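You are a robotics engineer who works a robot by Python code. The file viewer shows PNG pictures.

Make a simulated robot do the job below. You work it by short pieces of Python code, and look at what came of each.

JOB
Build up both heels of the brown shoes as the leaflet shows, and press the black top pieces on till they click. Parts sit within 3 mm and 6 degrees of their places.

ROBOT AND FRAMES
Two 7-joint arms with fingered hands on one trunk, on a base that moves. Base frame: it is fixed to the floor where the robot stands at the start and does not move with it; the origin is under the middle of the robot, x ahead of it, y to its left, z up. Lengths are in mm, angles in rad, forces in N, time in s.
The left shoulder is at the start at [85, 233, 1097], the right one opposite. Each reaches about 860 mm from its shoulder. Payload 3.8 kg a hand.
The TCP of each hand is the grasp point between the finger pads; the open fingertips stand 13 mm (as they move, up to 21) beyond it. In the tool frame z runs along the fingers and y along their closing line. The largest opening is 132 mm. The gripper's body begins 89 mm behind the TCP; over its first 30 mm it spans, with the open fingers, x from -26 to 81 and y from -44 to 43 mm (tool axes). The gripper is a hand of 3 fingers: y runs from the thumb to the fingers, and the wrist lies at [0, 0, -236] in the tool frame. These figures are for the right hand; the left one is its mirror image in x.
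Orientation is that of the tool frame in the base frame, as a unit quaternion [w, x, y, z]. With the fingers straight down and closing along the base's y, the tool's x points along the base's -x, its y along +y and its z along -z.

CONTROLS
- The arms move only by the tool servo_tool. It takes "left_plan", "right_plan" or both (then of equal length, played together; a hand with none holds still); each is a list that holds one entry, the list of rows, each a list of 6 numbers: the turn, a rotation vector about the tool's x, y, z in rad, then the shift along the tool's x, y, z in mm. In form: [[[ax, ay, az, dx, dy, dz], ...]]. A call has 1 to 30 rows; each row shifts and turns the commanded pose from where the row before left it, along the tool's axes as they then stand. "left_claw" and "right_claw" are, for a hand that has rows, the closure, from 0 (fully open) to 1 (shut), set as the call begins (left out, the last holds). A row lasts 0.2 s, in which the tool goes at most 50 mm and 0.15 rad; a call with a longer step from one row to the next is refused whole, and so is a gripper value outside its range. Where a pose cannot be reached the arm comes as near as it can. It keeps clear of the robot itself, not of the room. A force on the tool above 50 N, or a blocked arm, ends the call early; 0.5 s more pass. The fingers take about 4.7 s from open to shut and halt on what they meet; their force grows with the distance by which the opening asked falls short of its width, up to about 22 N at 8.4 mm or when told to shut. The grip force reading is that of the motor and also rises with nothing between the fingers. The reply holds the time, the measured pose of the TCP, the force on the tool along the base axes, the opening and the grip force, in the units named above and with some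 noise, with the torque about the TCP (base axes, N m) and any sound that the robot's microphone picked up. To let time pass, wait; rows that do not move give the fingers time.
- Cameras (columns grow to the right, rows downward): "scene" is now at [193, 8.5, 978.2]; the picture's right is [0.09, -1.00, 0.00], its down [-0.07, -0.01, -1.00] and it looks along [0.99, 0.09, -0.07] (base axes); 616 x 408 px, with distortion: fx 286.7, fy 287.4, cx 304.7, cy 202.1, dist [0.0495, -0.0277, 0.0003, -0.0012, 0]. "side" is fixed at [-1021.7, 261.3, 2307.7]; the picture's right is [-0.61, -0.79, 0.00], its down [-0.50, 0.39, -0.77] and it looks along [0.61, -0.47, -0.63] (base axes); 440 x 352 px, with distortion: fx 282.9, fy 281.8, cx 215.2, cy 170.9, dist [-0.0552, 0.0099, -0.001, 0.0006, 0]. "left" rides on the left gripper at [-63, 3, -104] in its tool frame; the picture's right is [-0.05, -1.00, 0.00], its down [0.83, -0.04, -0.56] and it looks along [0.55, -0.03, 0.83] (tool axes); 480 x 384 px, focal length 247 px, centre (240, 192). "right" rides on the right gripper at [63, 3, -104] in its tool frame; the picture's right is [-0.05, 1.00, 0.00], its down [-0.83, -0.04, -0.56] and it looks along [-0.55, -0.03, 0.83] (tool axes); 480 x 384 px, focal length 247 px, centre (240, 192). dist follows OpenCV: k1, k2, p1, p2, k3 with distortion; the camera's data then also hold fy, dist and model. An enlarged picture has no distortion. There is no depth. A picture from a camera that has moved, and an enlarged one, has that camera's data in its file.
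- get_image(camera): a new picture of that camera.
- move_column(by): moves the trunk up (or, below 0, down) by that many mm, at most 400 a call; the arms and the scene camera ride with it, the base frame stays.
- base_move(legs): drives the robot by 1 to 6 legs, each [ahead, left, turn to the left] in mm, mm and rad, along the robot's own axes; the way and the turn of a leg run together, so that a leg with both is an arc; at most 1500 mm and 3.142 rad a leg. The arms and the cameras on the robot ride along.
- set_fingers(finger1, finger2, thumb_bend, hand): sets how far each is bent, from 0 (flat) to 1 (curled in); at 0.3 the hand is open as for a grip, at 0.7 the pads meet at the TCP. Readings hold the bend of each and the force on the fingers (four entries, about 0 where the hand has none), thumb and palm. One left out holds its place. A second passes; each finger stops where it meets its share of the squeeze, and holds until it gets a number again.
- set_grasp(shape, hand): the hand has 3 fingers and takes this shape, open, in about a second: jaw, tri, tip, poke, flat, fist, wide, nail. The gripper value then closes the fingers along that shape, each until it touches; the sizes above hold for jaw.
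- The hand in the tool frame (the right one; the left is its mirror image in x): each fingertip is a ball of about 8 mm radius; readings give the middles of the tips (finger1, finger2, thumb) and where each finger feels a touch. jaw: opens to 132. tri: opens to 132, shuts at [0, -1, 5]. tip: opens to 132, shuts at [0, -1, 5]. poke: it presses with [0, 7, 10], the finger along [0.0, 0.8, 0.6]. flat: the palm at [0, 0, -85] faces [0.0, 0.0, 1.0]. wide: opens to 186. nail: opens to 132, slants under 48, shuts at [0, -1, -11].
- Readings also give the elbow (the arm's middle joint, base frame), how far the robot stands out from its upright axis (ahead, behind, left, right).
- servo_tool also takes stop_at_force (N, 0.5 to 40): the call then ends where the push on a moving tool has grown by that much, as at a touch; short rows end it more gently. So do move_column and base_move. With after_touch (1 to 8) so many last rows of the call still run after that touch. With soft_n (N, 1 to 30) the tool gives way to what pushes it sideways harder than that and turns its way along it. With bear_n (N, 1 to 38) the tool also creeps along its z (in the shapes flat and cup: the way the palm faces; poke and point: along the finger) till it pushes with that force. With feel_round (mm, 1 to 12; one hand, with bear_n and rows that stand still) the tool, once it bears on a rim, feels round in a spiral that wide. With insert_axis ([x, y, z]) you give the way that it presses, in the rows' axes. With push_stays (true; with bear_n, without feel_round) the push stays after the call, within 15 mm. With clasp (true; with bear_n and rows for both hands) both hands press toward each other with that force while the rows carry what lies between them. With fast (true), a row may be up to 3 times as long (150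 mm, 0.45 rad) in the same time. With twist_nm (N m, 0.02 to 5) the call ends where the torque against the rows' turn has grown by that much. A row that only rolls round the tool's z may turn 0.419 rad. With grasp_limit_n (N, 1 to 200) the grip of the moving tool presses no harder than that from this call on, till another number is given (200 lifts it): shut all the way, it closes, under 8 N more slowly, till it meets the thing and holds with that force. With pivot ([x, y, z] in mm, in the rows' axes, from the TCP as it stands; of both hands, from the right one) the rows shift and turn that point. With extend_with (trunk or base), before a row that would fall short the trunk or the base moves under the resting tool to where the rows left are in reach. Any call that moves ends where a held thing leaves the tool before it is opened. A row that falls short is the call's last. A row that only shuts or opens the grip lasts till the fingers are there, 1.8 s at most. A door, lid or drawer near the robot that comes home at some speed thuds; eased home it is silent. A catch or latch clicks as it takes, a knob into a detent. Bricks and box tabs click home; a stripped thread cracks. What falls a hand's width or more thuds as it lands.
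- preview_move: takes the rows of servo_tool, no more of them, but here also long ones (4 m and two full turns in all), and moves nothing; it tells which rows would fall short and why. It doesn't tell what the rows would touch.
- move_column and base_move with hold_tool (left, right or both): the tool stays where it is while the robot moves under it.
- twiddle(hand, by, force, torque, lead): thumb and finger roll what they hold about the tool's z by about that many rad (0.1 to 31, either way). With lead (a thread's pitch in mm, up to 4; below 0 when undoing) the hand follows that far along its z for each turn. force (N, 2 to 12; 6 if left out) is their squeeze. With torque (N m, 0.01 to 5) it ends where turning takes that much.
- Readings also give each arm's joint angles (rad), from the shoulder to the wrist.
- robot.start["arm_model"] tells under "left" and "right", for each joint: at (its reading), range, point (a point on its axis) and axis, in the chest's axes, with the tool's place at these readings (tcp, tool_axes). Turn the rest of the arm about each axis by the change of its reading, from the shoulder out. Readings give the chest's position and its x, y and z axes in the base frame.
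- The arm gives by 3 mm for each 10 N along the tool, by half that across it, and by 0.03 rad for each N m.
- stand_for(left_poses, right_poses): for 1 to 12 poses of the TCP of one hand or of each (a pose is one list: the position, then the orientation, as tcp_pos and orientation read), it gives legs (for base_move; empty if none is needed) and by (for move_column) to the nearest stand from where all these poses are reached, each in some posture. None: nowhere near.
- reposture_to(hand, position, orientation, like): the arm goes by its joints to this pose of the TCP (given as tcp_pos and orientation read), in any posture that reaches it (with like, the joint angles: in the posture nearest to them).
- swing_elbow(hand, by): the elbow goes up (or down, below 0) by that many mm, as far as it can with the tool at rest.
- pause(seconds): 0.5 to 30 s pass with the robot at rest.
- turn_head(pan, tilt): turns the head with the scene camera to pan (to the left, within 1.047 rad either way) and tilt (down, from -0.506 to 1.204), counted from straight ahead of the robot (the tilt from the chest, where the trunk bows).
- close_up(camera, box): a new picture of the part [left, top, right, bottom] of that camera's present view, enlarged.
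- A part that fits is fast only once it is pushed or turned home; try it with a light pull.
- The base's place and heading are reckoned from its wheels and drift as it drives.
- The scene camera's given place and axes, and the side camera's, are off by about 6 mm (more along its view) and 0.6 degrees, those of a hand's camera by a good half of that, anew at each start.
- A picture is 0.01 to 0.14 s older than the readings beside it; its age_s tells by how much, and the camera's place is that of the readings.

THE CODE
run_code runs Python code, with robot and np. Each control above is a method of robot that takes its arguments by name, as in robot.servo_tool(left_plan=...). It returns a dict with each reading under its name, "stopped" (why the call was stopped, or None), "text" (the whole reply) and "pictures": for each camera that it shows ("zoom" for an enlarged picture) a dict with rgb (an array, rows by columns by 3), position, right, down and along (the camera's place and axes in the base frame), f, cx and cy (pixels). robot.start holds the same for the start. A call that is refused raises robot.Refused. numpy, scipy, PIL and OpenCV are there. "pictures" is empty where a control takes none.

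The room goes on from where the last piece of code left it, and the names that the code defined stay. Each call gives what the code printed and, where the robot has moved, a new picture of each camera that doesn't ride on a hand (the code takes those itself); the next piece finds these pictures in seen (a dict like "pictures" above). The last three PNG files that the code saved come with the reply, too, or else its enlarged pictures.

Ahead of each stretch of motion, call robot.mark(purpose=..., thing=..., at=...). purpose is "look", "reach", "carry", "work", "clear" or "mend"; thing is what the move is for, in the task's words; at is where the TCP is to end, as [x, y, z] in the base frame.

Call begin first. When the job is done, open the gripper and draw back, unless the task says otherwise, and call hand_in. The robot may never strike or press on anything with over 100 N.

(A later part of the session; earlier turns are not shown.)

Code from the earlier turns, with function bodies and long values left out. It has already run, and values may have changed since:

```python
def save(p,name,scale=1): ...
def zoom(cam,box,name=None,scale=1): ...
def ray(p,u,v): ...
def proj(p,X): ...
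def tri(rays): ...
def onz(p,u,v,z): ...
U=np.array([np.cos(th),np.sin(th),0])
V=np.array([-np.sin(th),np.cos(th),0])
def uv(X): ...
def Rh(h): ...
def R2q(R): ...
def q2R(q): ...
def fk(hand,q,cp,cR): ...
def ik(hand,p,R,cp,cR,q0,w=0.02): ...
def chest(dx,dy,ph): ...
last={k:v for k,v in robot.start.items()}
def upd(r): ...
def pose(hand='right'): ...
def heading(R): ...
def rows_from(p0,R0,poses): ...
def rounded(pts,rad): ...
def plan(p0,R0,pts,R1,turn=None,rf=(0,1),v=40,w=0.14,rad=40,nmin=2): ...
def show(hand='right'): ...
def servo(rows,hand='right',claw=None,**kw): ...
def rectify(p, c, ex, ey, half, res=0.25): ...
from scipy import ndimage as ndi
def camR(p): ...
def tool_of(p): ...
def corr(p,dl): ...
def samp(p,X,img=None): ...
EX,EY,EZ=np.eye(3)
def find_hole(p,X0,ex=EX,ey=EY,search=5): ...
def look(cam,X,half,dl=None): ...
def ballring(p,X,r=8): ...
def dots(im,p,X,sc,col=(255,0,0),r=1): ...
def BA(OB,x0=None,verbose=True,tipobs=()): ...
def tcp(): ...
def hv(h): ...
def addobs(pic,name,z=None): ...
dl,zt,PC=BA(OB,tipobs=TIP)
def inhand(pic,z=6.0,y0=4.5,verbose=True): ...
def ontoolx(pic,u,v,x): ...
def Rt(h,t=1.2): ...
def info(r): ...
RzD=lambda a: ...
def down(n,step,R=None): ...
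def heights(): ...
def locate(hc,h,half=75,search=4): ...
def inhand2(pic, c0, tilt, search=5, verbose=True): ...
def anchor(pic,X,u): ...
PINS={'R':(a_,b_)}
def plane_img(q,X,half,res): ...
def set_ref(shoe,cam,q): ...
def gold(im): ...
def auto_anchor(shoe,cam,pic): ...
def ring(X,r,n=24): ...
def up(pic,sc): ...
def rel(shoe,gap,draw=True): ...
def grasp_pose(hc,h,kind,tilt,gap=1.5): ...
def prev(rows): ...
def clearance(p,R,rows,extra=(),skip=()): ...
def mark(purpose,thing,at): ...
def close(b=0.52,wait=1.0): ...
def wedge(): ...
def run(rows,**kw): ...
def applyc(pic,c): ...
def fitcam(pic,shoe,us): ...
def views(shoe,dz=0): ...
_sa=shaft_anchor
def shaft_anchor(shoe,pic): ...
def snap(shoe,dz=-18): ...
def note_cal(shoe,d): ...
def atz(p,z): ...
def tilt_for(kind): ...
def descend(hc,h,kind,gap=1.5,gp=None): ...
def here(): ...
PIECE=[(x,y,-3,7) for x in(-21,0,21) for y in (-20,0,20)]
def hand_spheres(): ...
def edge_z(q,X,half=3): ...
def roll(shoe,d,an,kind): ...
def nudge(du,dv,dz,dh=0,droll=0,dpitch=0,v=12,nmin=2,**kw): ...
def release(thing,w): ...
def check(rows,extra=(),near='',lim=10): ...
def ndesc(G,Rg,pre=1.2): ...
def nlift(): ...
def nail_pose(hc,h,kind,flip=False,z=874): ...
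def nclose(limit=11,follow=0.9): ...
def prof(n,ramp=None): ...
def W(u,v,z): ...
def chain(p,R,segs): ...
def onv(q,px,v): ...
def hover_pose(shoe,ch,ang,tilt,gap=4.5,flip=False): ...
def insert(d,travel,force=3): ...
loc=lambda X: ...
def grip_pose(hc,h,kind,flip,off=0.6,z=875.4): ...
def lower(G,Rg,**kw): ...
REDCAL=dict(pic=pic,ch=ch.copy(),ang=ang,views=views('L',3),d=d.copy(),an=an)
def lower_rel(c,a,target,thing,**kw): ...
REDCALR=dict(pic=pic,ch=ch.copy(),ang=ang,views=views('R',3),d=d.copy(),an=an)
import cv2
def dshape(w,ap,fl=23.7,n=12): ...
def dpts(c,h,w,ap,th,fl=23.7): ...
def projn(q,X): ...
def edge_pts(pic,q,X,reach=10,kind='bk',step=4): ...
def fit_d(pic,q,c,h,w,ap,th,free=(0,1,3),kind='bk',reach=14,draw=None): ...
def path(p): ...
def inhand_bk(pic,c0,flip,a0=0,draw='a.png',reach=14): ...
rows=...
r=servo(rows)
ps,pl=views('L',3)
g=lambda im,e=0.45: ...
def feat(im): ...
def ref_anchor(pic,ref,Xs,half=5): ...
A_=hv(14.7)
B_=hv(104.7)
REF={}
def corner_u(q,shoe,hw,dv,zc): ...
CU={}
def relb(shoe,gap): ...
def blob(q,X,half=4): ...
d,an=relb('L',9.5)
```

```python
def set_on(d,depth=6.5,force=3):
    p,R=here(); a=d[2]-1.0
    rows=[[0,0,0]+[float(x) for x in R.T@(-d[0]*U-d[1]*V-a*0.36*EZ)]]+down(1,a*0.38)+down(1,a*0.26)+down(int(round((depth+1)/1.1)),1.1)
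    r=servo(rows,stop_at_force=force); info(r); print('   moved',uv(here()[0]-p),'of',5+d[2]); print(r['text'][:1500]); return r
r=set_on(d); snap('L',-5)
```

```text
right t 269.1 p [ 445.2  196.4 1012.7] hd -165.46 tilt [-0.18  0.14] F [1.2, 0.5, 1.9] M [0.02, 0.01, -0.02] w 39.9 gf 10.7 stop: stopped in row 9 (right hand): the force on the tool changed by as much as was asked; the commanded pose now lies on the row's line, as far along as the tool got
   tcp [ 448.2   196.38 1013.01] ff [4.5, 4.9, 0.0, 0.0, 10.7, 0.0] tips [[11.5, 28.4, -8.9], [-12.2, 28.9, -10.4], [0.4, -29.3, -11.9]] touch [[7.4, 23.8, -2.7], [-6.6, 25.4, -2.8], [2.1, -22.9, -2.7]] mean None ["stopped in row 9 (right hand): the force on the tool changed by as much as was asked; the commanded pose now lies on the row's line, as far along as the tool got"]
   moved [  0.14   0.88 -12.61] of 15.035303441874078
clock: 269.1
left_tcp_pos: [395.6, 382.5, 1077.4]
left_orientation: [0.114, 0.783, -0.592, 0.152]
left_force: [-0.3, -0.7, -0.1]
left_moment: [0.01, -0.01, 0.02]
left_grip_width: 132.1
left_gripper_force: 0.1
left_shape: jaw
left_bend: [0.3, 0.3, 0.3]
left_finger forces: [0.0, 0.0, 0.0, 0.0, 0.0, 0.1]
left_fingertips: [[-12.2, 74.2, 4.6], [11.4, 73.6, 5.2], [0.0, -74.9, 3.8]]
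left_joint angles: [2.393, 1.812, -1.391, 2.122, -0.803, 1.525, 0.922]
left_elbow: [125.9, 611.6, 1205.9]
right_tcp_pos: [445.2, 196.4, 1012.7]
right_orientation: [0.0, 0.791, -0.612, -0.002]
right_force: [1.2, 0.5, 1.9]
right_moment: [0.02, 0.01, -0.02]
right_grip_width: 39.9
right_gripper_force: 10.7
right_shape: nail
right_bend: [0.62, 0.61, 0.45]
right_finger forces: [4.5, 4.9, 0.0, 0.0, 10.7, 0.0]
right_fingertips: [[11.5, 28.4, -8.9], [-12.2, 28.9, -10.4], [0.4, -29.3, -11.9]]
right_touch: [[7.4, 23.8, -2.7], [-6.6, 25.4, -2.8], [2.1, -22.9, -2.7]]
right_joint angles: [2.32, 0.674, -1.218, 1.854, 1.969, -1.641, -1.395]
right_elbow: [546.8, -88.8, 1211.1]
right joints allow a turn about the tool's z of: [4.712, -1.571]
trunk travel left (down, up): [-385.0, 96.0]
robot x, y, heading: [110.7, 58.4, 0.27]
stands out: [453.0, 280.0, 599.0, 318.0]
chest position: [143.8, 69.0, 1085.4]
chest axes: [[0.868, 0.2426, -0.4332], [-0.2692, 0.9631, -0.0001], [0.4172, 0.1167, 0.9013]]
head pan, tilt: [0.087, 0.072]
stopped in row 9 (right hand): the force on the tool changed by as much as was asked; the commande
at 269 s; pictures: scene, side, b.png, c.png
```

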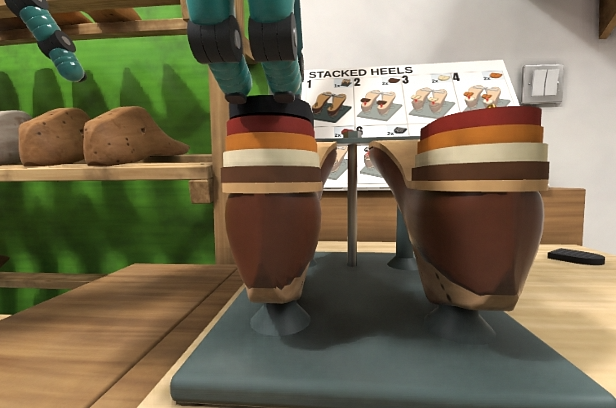

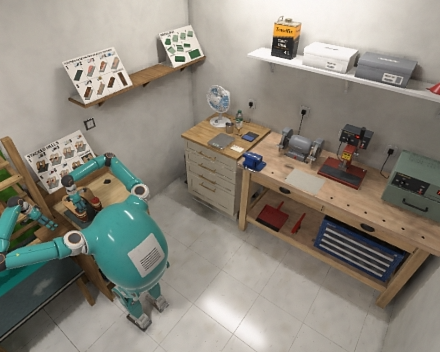

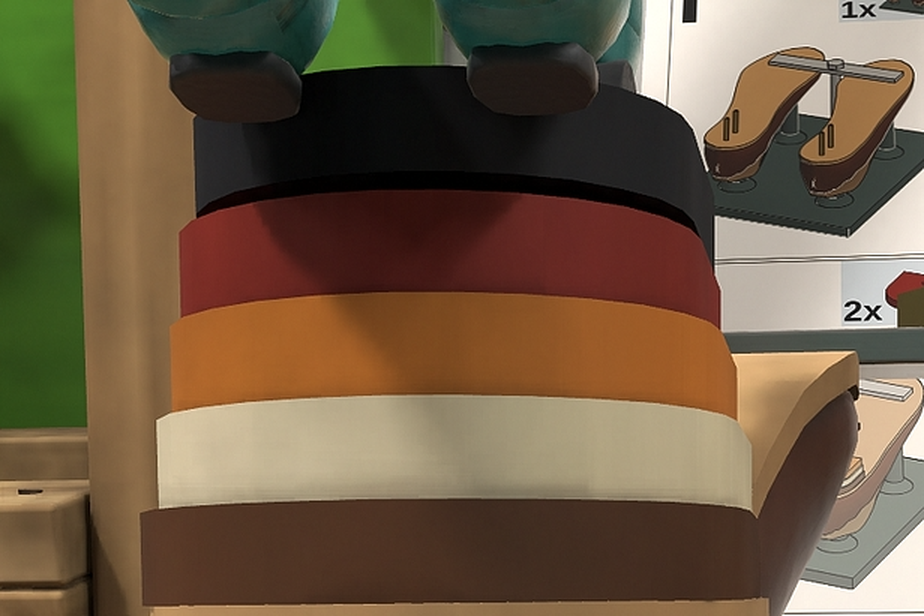

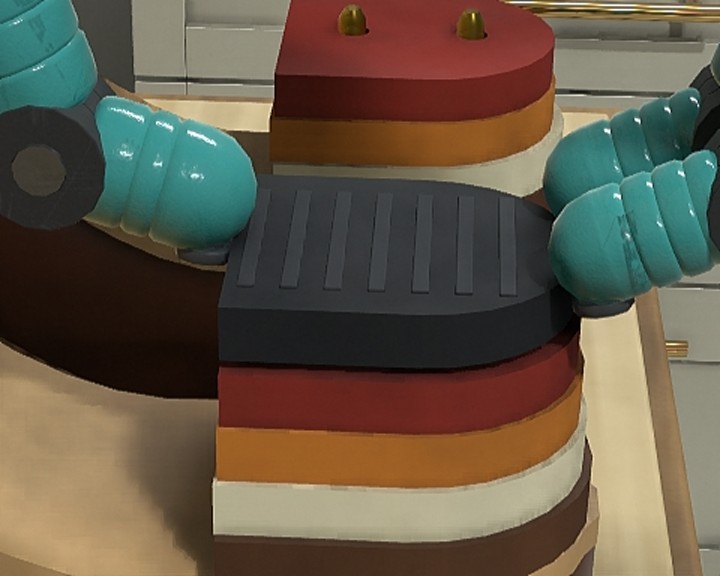

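```python
def tail(r): return [l for l in r['text'].split('\n') if not l.startswith(('left','right','clock','trunk','robot','stands','chest','head'))]
p,R=here(); mark('work','black top piece',p-[0,0,3])
r=servo(down(10,1.2),claw=1,grasp_limit_n=20,stop_at_force=22); info(r); print(tail(r)); snap('L',-5)
```

```text
right t 271.3 p [ 445.5  196.2 1010.9] hd -165.30 tilt [-0.31  0.53] F [1.0, 0.5, 22.9] M [-0.06, 0.11, 0.01] w 40.7 gf 20.0 stop: None
   tcp [ 446.47  196.63 1012.29] ff [13.5, 13.2, 0.1, 0.0, 24.9, 0.0] tips [[11.5, 28.5, -11.4], [-12.0, 29.0, -11.4], [-0.4, -30.2, -12.5]] touch [[7.8, 23.8, -2.1], [-8.4, 24.0, -3.0], [2.9, -23.9, -4.2]] mean None ['heard: snap']
['heard: snap']
at 271 s; pictures: scene, side, b.png, c.png
```

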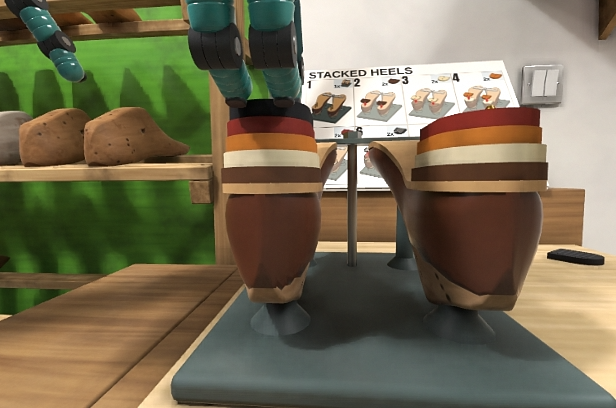

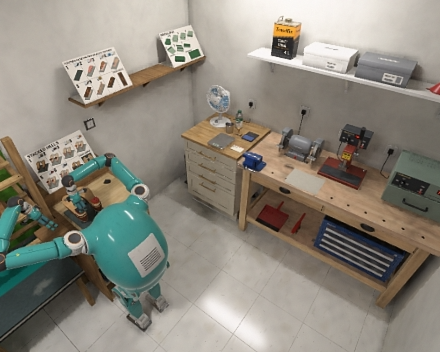

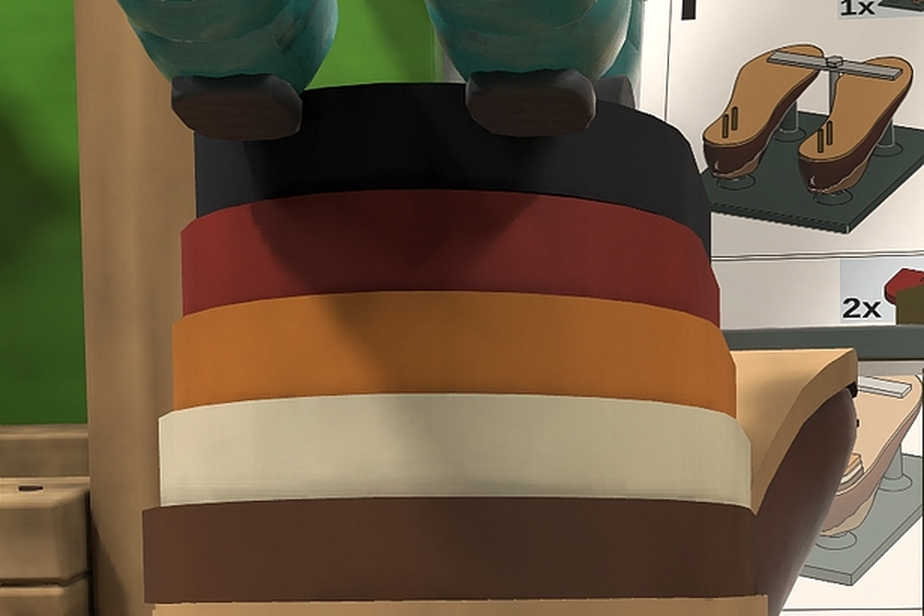

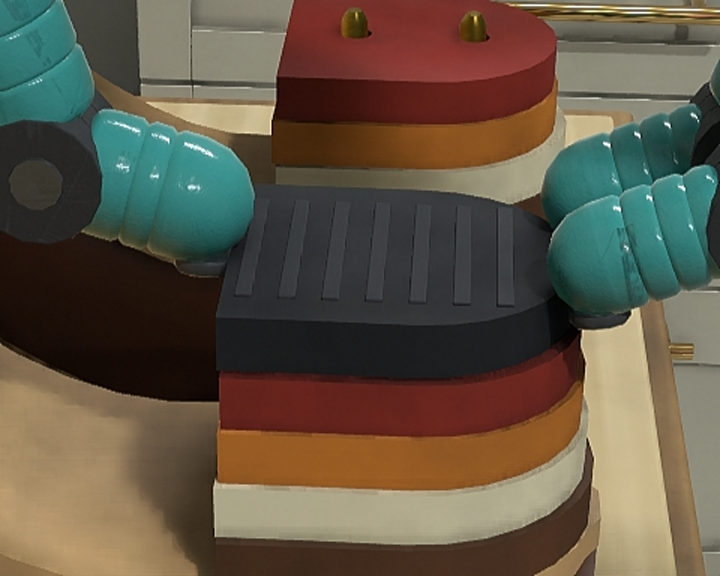

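```python
mark('work','black top piece',here()[0]+[0,0,1])
r=servo(down(3,-3.0)+down(1,-2.0)+down(1,-1.3)+[[0]*6]*2); info(r); print(tail(r)); snap('L',-5)
```

```text
right t 272.8 p [ 446.1  196.4 1013.7] hd -165.37 tilt [-0.36  0.28] F [-0.7, 3.2, -2.8] M [-0.03, 0.03, 0.0] w 38.8 gf 20.7 stop: None
   tcp [ 446.88  196.92 1013.06] ff [12.5, 9.4, 0.0, 0.1, 17.5, 0.1] tips [[12.2, 27.3, -10.5], [-11.7, 29.0, -10.2], [-0.5, -29.7, -11.7]] touch [[7.2, 24.2, -1.7], [-7.0, 24.9, -1.9], [2.4, -23.1, -3.4]] mean [0.73, 3.67, -2.0] []
[]
at 273 s; pictures: scene, side, b.png, c.png
```

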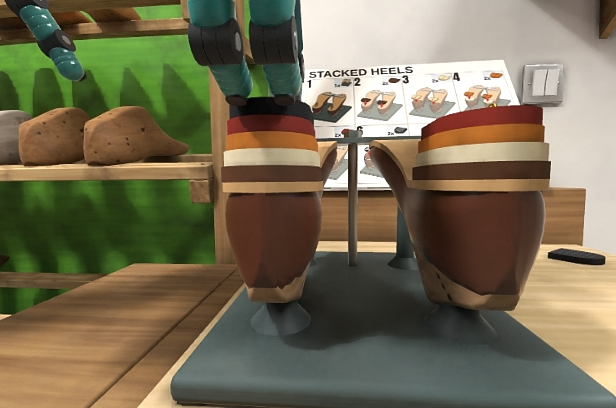

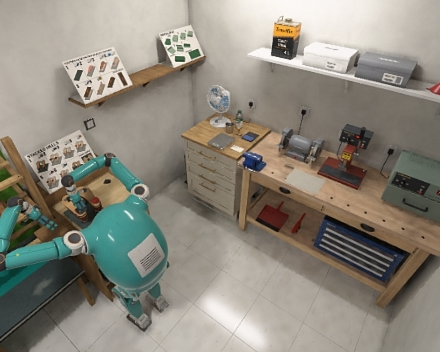

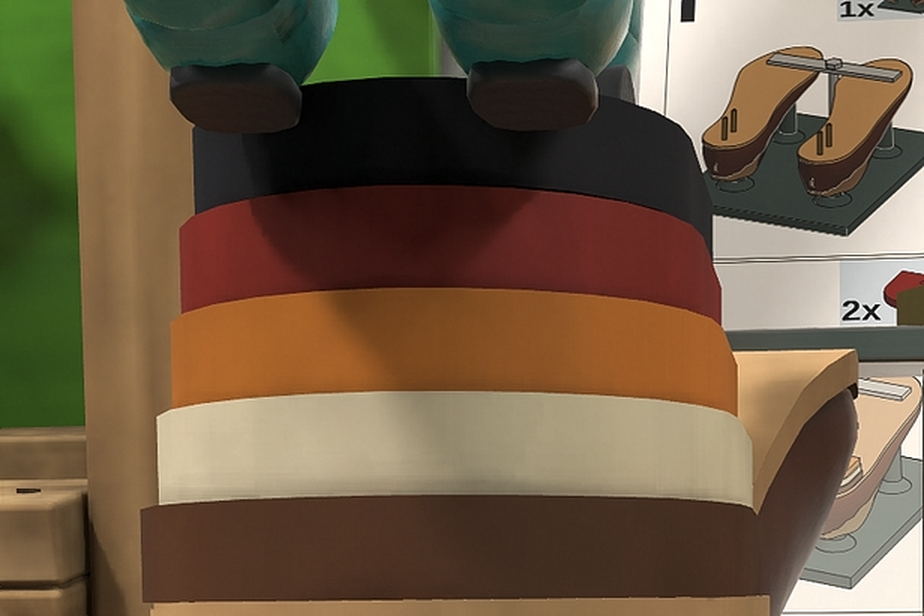

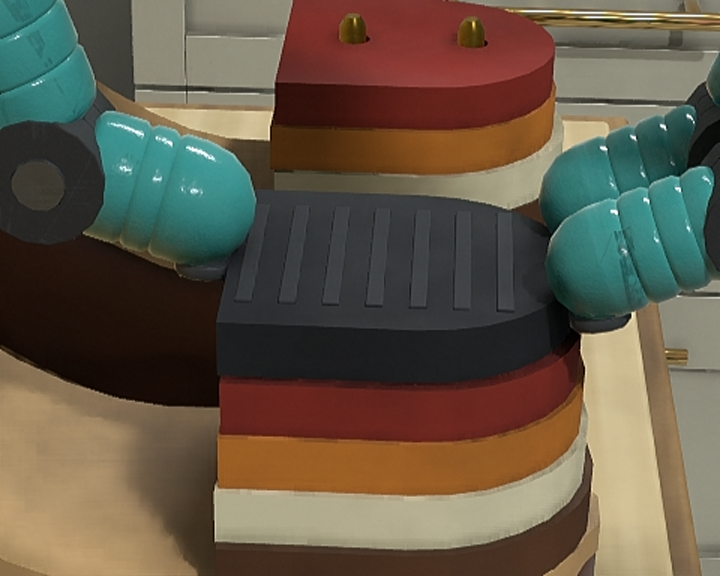

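```python
def release2(thing,w):
    p,R=tcp(); mark('clear',thing,[p[0],p[1],p[2]+16])
    r=servo(down(1,0.6)+down(1,0.2)+down(1,-1.5)+down(1,-6)+down(1,-9),claw=1-w/132); info(r); print(tail(r))
bk2=(np.array([767.3,-73.9,881.2]),52.1)
G,Rg=grip_pose(*bk2,'bk',False,0.6); print(uv(G))
def path(p): return [atz(p,1058),W(520,-130,1058),G+[0,0,80],G+[0,0,17]]
p,R=here(); rows=plan(p,R,path(p),Rg,v=40,w=0.145,rad=30,rf=(0.04,0.94)); check(rows,near='L')
release2('black top piece',53)
p,R=here(); rows=plan(p,R,path(p),Rg,v=40,w=0.145,rad=30,rf=(0.04,0.94)); check(rows,near='L')
mark('reach','black top piece',G)
r=servo(rows); info(r)
z2=look('right',bk2[0],110,dl); tp,tR=tool_of(z2); c_,a_=inhand_bk(z2,tR.T@(bk2[0]-tp),False,reach=20); snap('L',-5)
```

```text
[ 720.44 -273.87  875.4 ]
22 every row is in reach
right fingertips at the last pose, as now bent (base frame): [[776.0, -45.0, 904.0], [795.0, -59.0, 904.0], [750.0, -97.0, 906.0]] {'Lheel': (28, 0, (0, -36, -7)), 'Rstack': (34, 8, (-12, 35, -6)), 'Lstack': (-2, 0, (-12, 35, -6)), 'Lfore': (17, 0, (0, -54, -18))}
right t 274.9 p [ 447.5  194.7 1031. ] hd -165.46 tilt [-0.36  0.28] F [-0.1, -0.3, -0.8] M [-0.01, 0.02, -0.01] w 53.5 gf 0.2 stop: None
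   tcp [ 448.24  196.22 1030.61] ff [0.0, 0.0, 0.0, 0.0, 0.1, 0.0] tips [[12.0, 34.9, -8.1], [-12.3, 34.5, -6.6], [-0.5, -36.9, -7.8]] touch None mean None []
[]
22 every row is in reach
right fingertips at the last pose, as now bent (base frame): [[779.0, -39.0, 899.0], [797.0, -54.0, 899.0], [745.0, -102.0, 900.0]] {'Rstack': (34, 4, (12, 35, -6)), 'Lstack': (11, 0, (12, 35, -6)), 'Lfore': (28, 0, (0, -54, -18))}
right t 279.6 p [766.2 -73.3 890.9] hd 51.93 tilt [-0.07 -0.22] F [0.4, -0.1, 0.3] M [0.02, -0.05, -0.03] w 53.5 gf 0.0 stop: None
   tcp [768.22 -73.07 890.87] ff [0.0, 0.1, 0.0, 0.0, 0.1, 0.1] tips [[12.0, 34.9, -8.1], [-12.3, 34.5, -6.6], [-0.5, -36.9, -7.8]] touch None mean None []
   fit [ -0.03  -2.28 -11.39   0.08  44.35  25.5    8.25] n 158 rms 0.21
   black in hand [-2.28 -0.4  11.39] ang 0.08
at 280 s; pictures: scene, side, a.png, b.png, c.png
```

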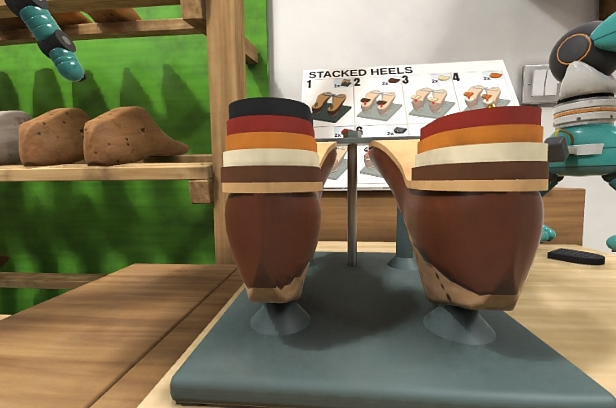

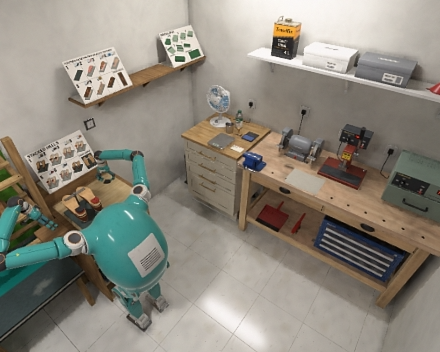

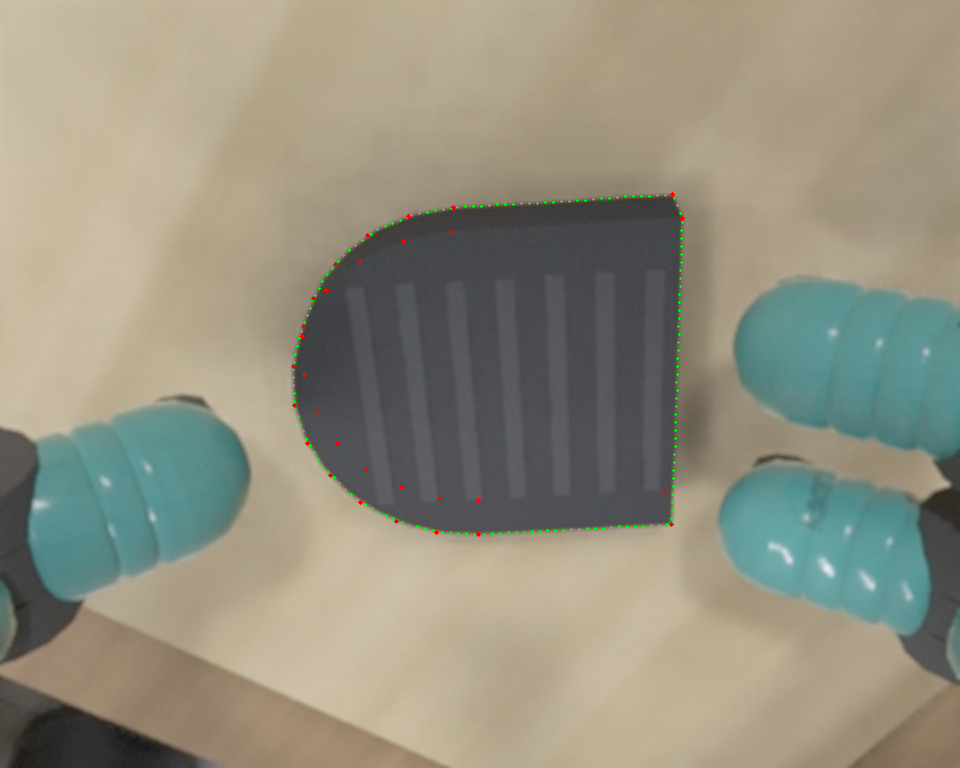

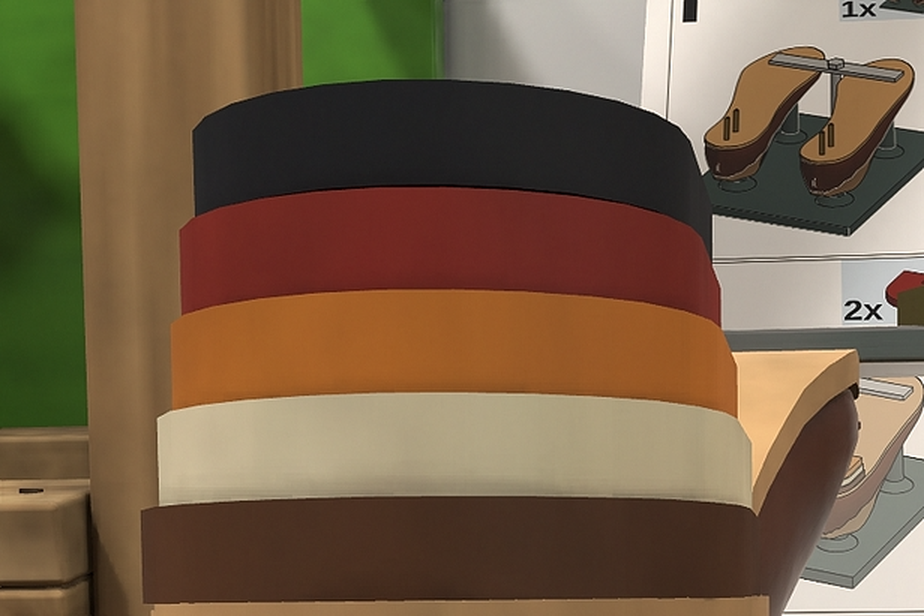

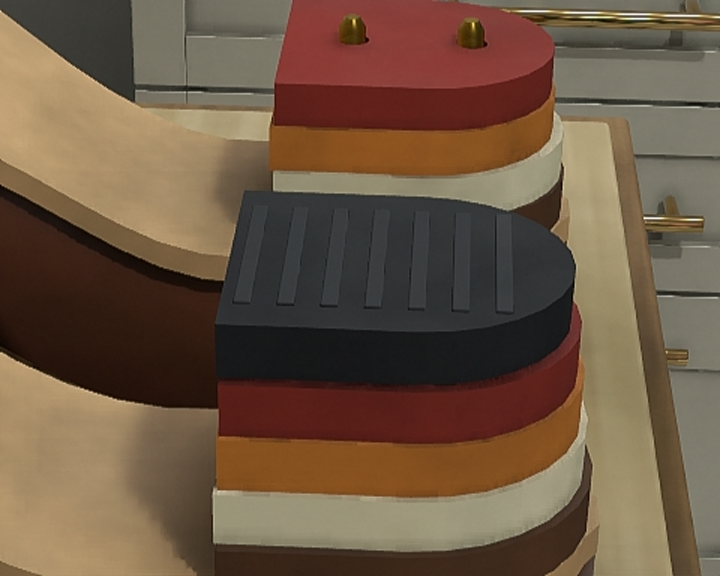

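```python
r=lower_rel(c_,a_,[0,-0.6,-5.8],'black top piece')
pic=zoom('right',[130,100,350,260]); c_,a_=inhand_bk(pic,[0,-0.6,-5.6],False)
```

```text
right t 281.2 p [768.8 -74.7 875.5] hd 52.19 tilt [-0.07 -0.22] F [0.1, -0.2, 0.2] M [0.01, 0.03, 0.01] w 53.5 gf 0.1 stop: None
   tcp [768.64 -75.16 875.05] ff [0.0, 0.0, 0.1, 0.0, 0.0, 0.0] tips [[12.0, 34.9, -8.1], [-12.3, 34.5, -6.6], [-0.5, -36.9, -7.8]] touch None mean None []
   heights [12.1, 10.7, 12.1] [769.12 -74.46 873.7 ]
   fit [ 0.27  0.17  5.1  -0.04 44.35 25.5   8.25] n 179 rms 0.27
   black in hand [ 0.17 -0.1  -5.1 ] ang -0.04
at 281 s; pictures: scene, side, a.png
```

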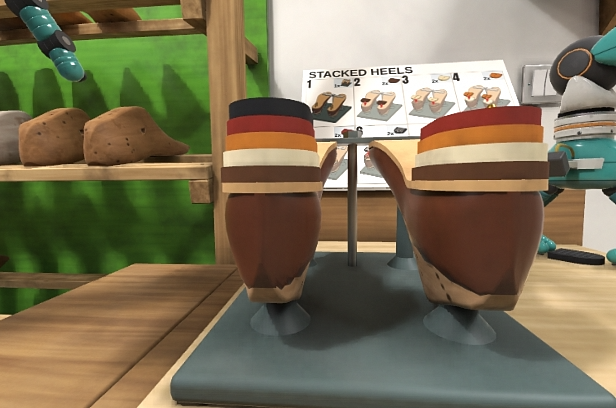

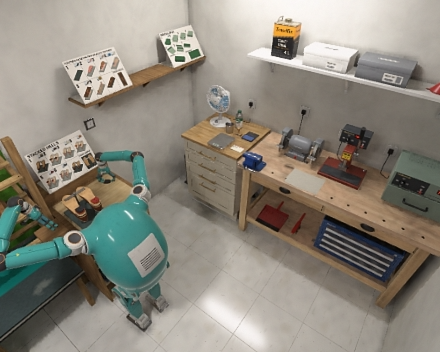

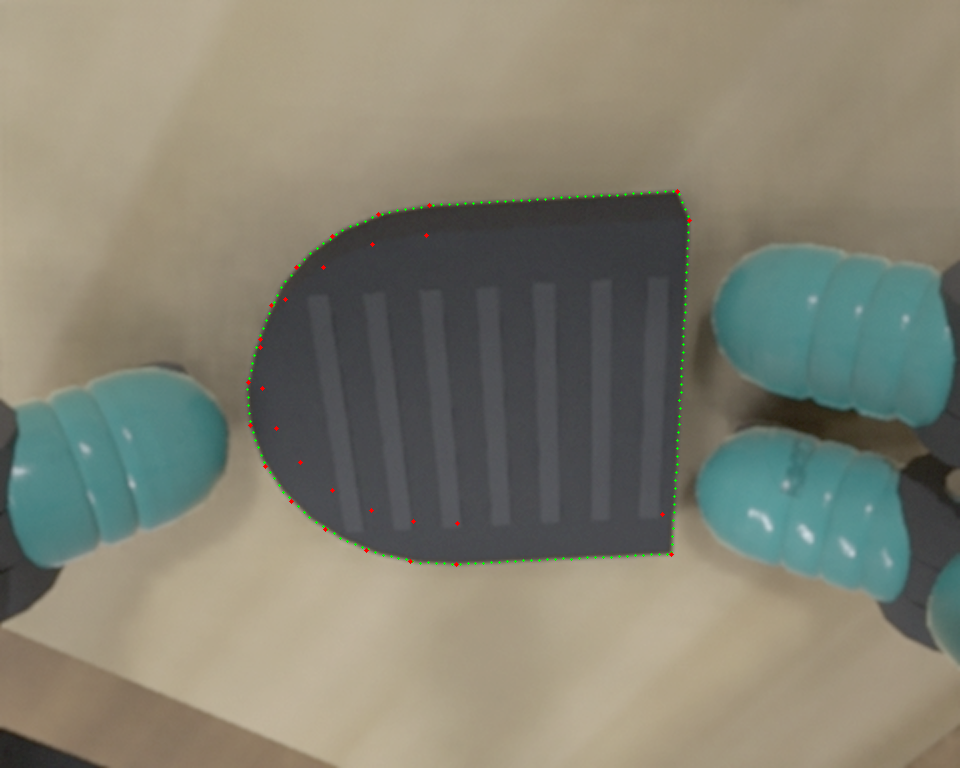

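```python
nclose(11,0.25); wedge()
mark('carry','black top piece',atz(sum(PINS['R'])/2,1013))
if min(np.array(last['right_finger forces'])[[0,1,4]])>1.5:
    pic,wd=nlift(); ch,ang=inhand_bk(pic,[0,-0.5,-5.5],False,reach=18)
    T,Rg=hover_pose('R',ch,ang,0,8,False); p,R=here()
    rows=plan(p,R,[p+[0,0,40],W(540,-150,1048),T+[0,0,28],T],Rg,v=28,w=0.14,rad=30,rf=(0.1,0.9)); check(rows,PIECE,near='R')
```

```text
right t 282.7 p [768.5 -74.8 875.8] hd 51.93 tilt [-0.04 -0.11] F [-1.4, 0.3, 2.8] M [0.05, -0.03, 0.04] w 42.5 gf 10.5 stop: None
   tcp [768.32 -75.2  875.46] ff [3.9, 4.0, 0.0, 0.0, 8.5, 0.1] tips [[12.2, 30.4, -10.8], [-11.6, 30.4, -10.9], [0.4, -28.3, -11.9]] touch [[10.9, 26.5, -3.0], [-12.2, 26.9, -2.7], [-1.1, -23.3, -3.3]] mean None []
   heights [15.3, 15.4, 16.5]
   line 0.5 wedge thumb 59 fingers 66
right t 284.1 p [768.6 -74.5 886.8] hd 52.08 tilt [ 0.03 -0.25] F [-0.1, -0.3, -0.2] M [-0.02, 0.01, 0.02] w 42.4 gf 11.1 stop: None
   tcp [768.39 -73.83 885.01] ff [5.2, 5.2, 0.0, 0.1, 10.3, 0.0] tips [[12.2, 30.4, -10.8], [-11.6, 30.4, -10.9], [0.4, -28.3, -11.9]] touch [[10.2, 25.9, -3.5], [-13.3, 26.9, -3.7], [0.0, -23.0, -2.3]] mean None []
   line -1.5 wedge thumb 63 fingers 60
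   heights [24.8, 24.9, 26.1]
   fit [ 2.05 -0.05  5.47 -0.01 44.35 25.5   8.25] n 131 rms 0.25
   black in hand [-0.05  1.68 -5.47] ang -0.01
19 every row is in reach
right fingertips at the last pose, as now bent (base frame): [[499.0, 108.0, 1036.0], [505.0, 85.0, 1036.0], [445.0, 81.0, 1037.0]] {'Rstack': (1, 18, (-21, -20, -3)), 'Rfore': (27, 18, (12, 52, -20))}
at 284 s; pictures: scene, side, c.png, a.png
```

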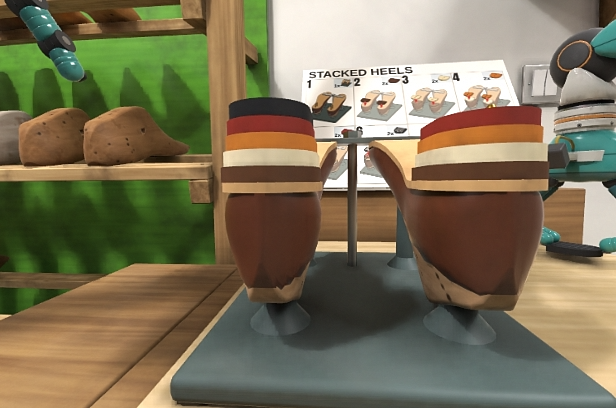

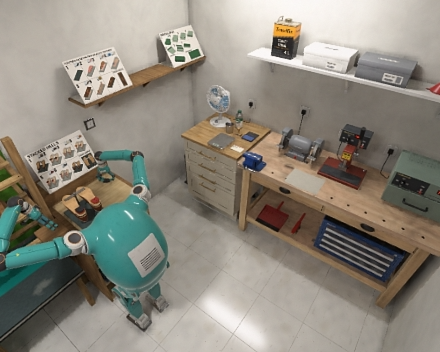

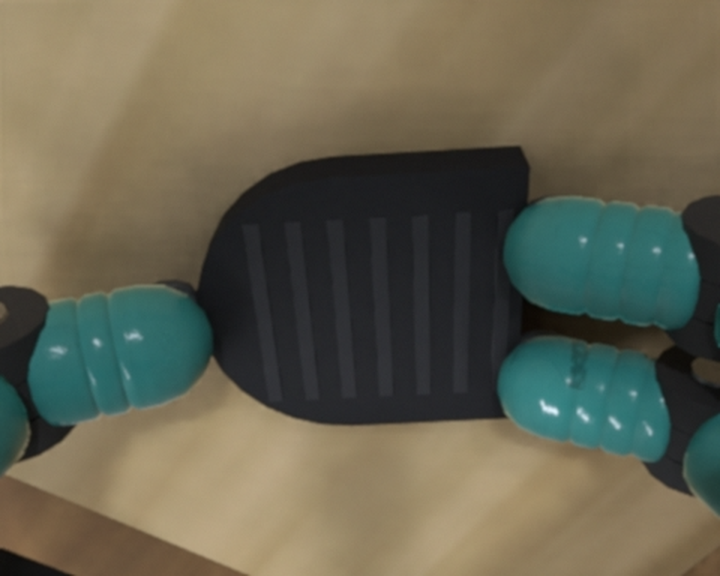

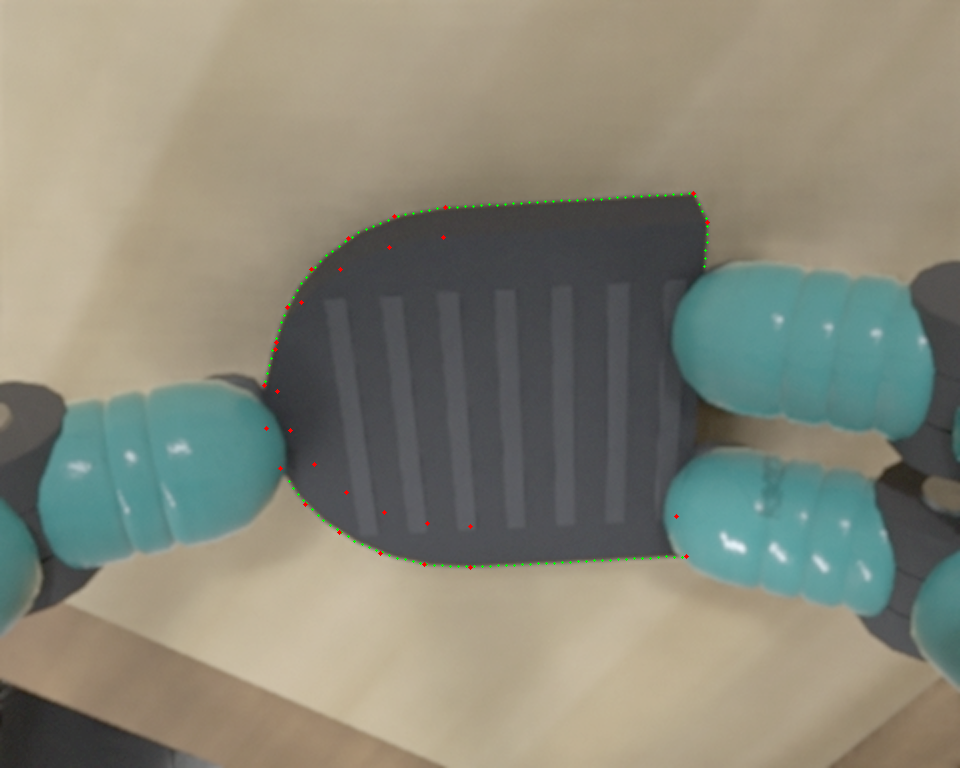

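```python
r=servo(rows); info(r); wedge()
d,an=relb('R',9)
```

```text
right t 288.4 p [ 474.3   90.4 1023.4] hd 15.27 tilt [0.19 0.43] F [-0.7, -0.1, -0.7] M [0.02, 0.02, -0.01] w 42.4 gf 10.8 stop: None
   tcp [ 474.82   89.57 1024.31] ff [5.2, 5.2, 0.0, 0.0, 10.3, 0.0] tips [[12.2, 30.4, -10.8], [-11.6, 30.4, -10.9], [0.4, -28.3, -11.9]] touch [[9.1, 26.4, -3.0], [-13.1, 24.8, -3.3], [-1.0, -22.5, -2.6]] mean None []
   line -0.7 wedge thumb 59 fingers 57
    anchor -0.05 0.10 score 0.97
    anchor 0.85 1.45 score 0.90
    hole r 2.90 e 0.41
    hole r 2.87 e 0.11
   REL [ 0.1  -0.79  7.51] yaw 0.09 pitch 0.33
at 288 s; pictures: scene, side, b.png, c.png
```

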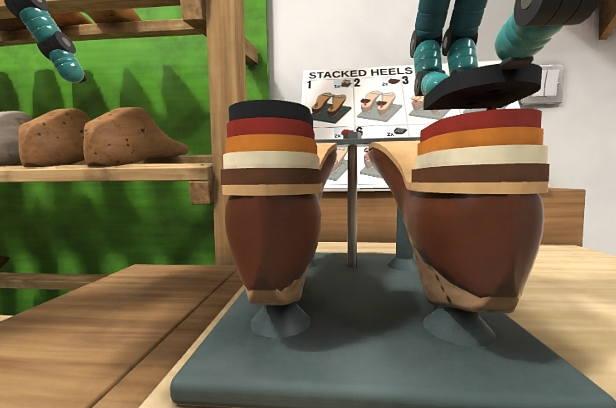

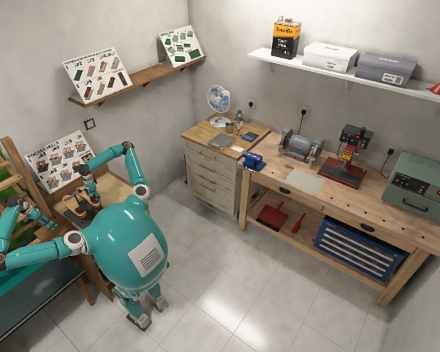

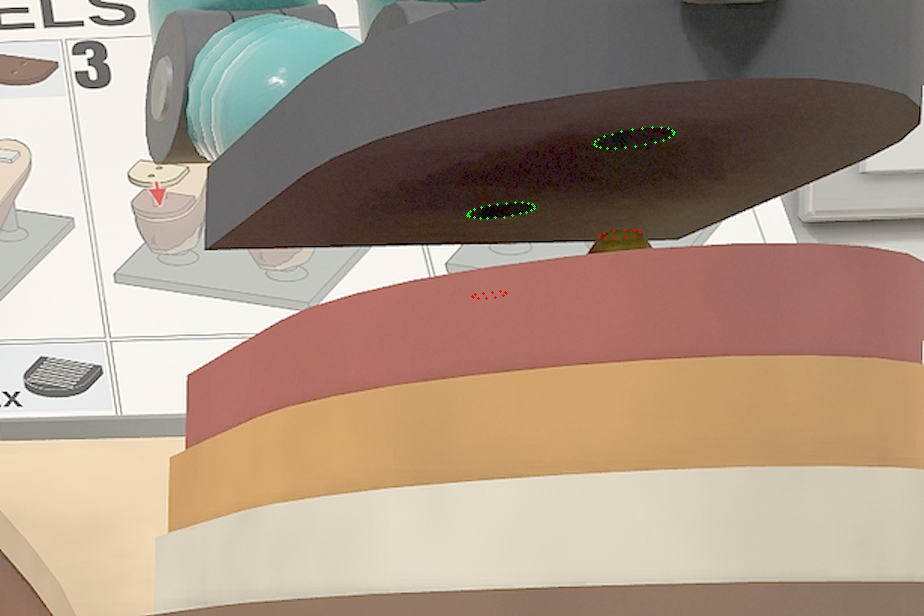

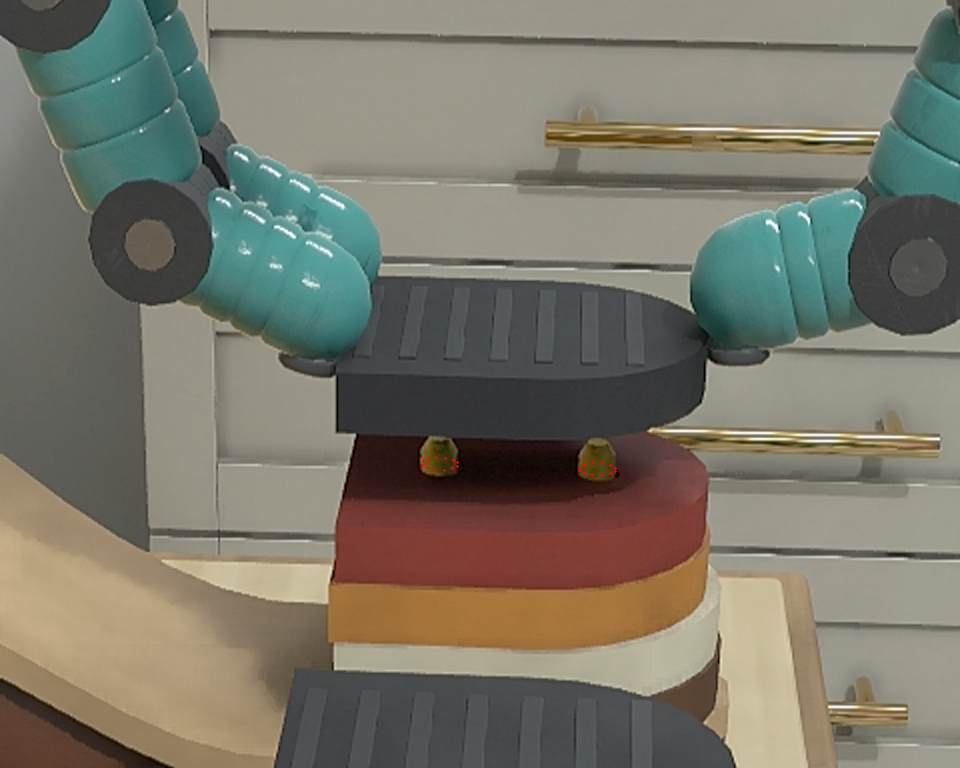

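```python
def set_on(d,depth=6.5,force=3):
    p,R=here(); a=d[2]-1.0
    rows=[[0,0,0]+[float(x) for x in R.T@(-d[0]*U-d[1]*V-a*0.36*EZ)]]+down(1,a*0.38)+down(1,a*0.26)+down(int(round((depth+1)/1.1)),1.1)
    r=servo(rows,stop_at_force=force); info(r); print('   moved',uv(here()[0]-p),'of',5+d[2]); return r
r=set_on(d); snap('R',-5)
```

```text
right t 290.8 p [ 473.6   89.3 1012.3] hd 15.11 tilt [0.33 0.62] F [1.0, 0.6, -1.5] M [0.02, -0.14, 0.01] w 41.1 gf 10.8 stop: stopped in row 10 (right hand): the force on the tool changed by as much as was asked; the commanded pose now lies on the row's line, as far along as the tool got
   tcp [ 474.31   90.41 1013.58] ff [6.2, 6.5, 0.0, 0.0, 9.5, 0.0] tips [[11.4, 29.5, -10.0], [-12.1, 30.0, -10.0], [0.4, -28.3, -11.9]] touch [[9.2, 25.8, -1.9], [-13.0, 26.3, -3.4], [-0.9, -23.7, -2.7]] mean None ['heard: snap', "stopped in row 10 (right hand): the force on the tool changed by as much as was asked; the commanded pose now lies on the row's line, as far along as the tool got"]
   moved [ -0.62   0.04 -10.92] of 12.512788099590239
at 291 s; pictures: scene, side, b.png, c.png
```

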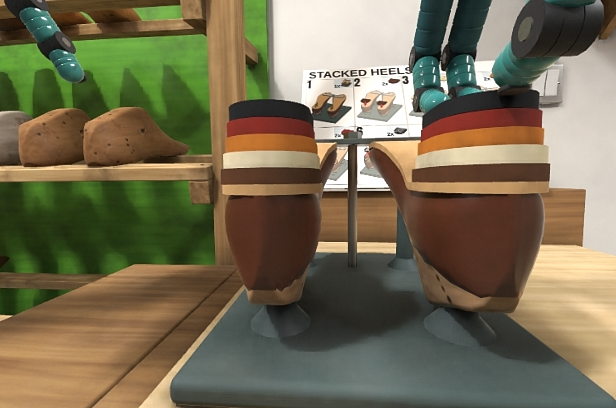

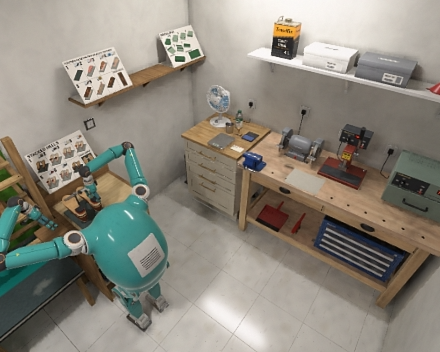

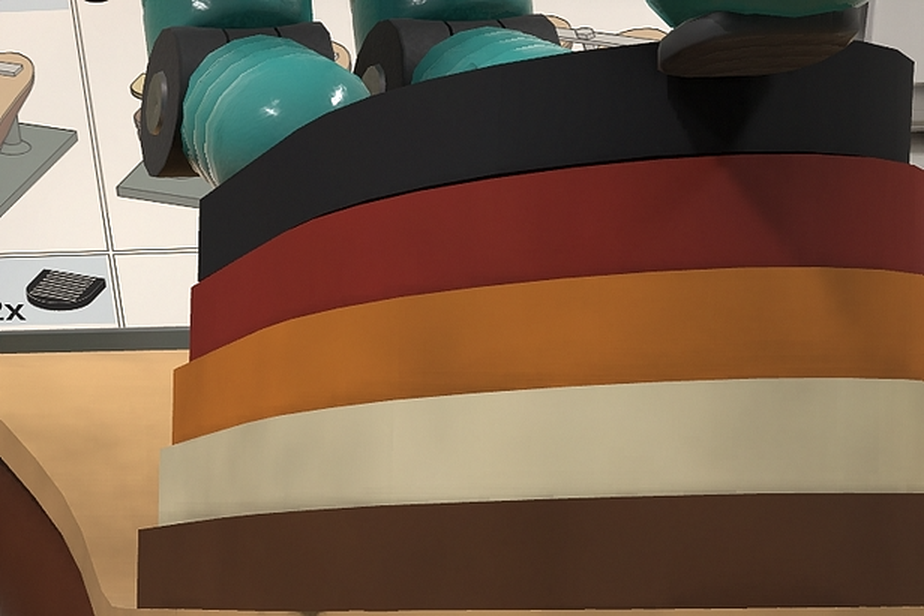

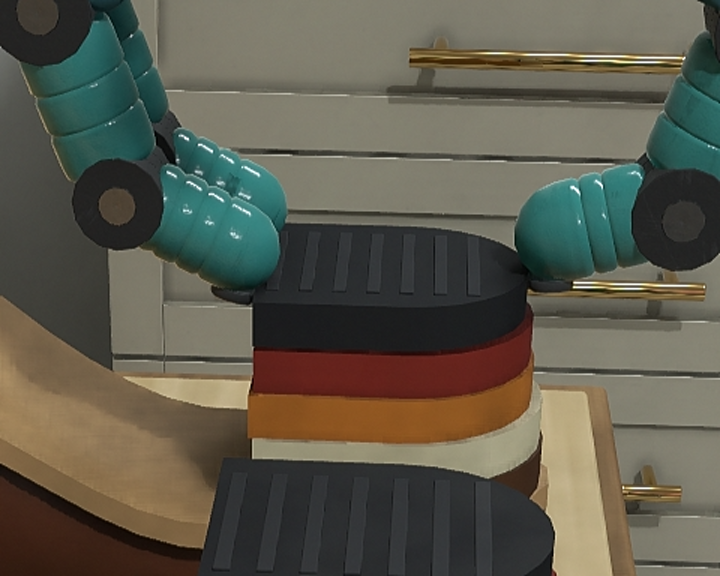

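```python
mark('work','black top piece',here()[0]+[0,0,1])
r=servo(down(2,-0.7)+[[0]*6]*2); info(r); print(tail(r)); snap('R',-5)
```

```text
right t 291.7 p [ 473.5   89.3 1012.3] hd 15.11 tilt [0.33 0.62] F [2.4, 1.4, -1.6] M [0.01, -0.11, -0.02] w 41.1 gf 11.1 stop: None
   tcp [ 474.17   90.44 1013.71] ff [6.3, 6.4, 0.1, 0.1, 9.0, 0.0] tips [[11.4, 29.5, -10.0], [-12.1, 30.0, -10.0], [0.4, -28.3, -11.9]] touch [[10.0, 26.3, -2.0], [-12.9, 25.3, -2.8], [-0.7, -22.7, -3.1]] mean [2.86, 1.39, -2.19] []
[]
at 292 s; pictures: scene, side, b.png, c.png
```

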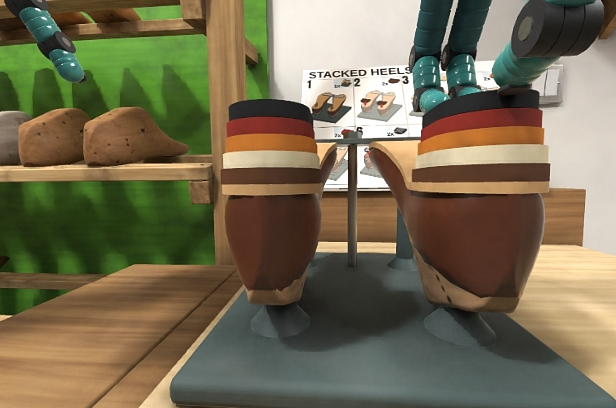

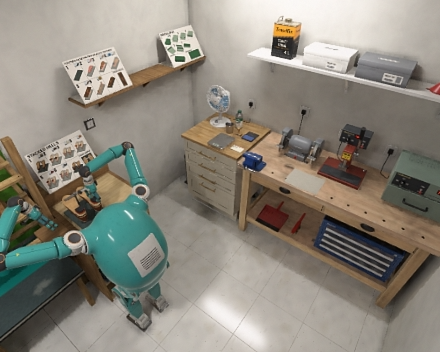

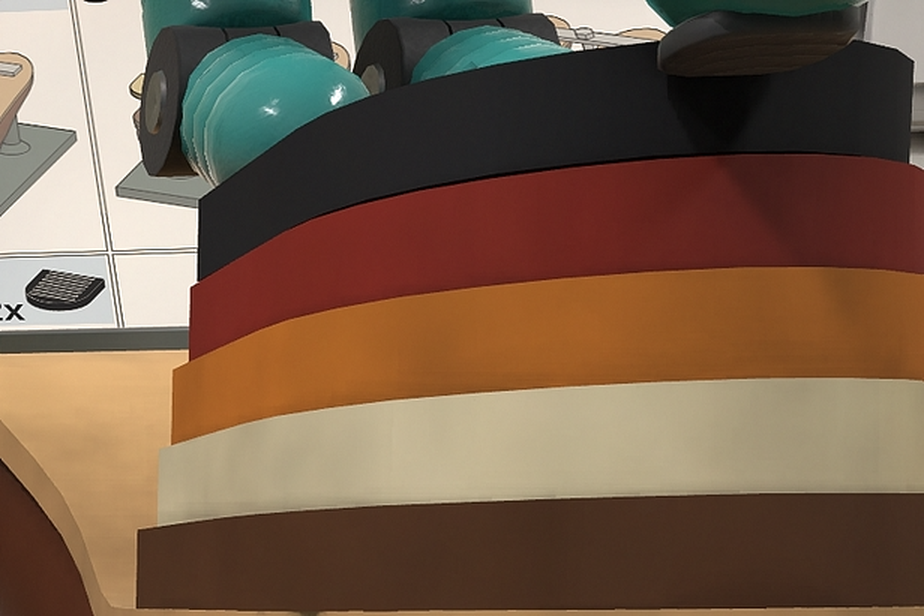

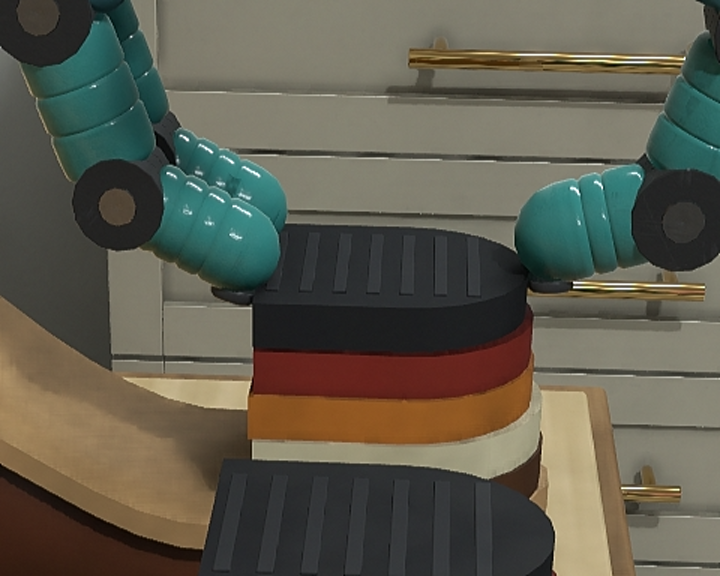

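```python
p,R=here(); E=W(470,-170,1110); pre=down(1,0.8)+down(1,0.2)+down(1,-1.5)+down(1,-6); p1=p+[0,0,6.5]
rows=pre+plan(p1,R,[atz(p1,1075),E],R,v=24,rad=35); check(rows,near='R')
mark('clear','black top piece',E)
r=servo(rows,claw=0); info(r); print(tail(r))
zoom('scene',[200,50,570,295],'a.png',1.6)
pl=look('left',(sum(PINS['L'])+sum(PINS['R']))/4-[0,0,15],65); save(up(pl,2)[::-1,::-1].copy(),'b.png')
zoom('scene',[295,52,535,211],'c.png',1.8)
```

```text
15 every row is in reach
right fingertips at the last pose, as now bent (base frame): [[523.0, -20.0, 1123.0], [529.0, -44.0, 1123.0], [469.0, -47.0, 1125.0]] {'Rheel': (23, 0, (0, -36, -7)), 'Rstack': (-2, 2, (-12, 35, -6)), 'Rfore': (20, 0, (-12, 52, -20))}
right t 296.5 p [ 496.9  -38.8 1112. ] hd 15.11 tilt [0.17 0.59] F [0.3, -0.2, 0.9] M [-0.01, -0.01, 0.01] w 131.1 gf 0.1 stop: None
   tcp [ 497.74  -37.41 1113.93] ff [0.1, 0.0, 0.0, 0.0, 0.0, 0.1] tips [[12.1, 73.7, 5.8], [-12.1, 74.3, 5.2], [0.0, -75.9, 4.3]] touch None mean None []
[]
at 297 s; pictures: scene, side, a.png, b.png, c.png
```

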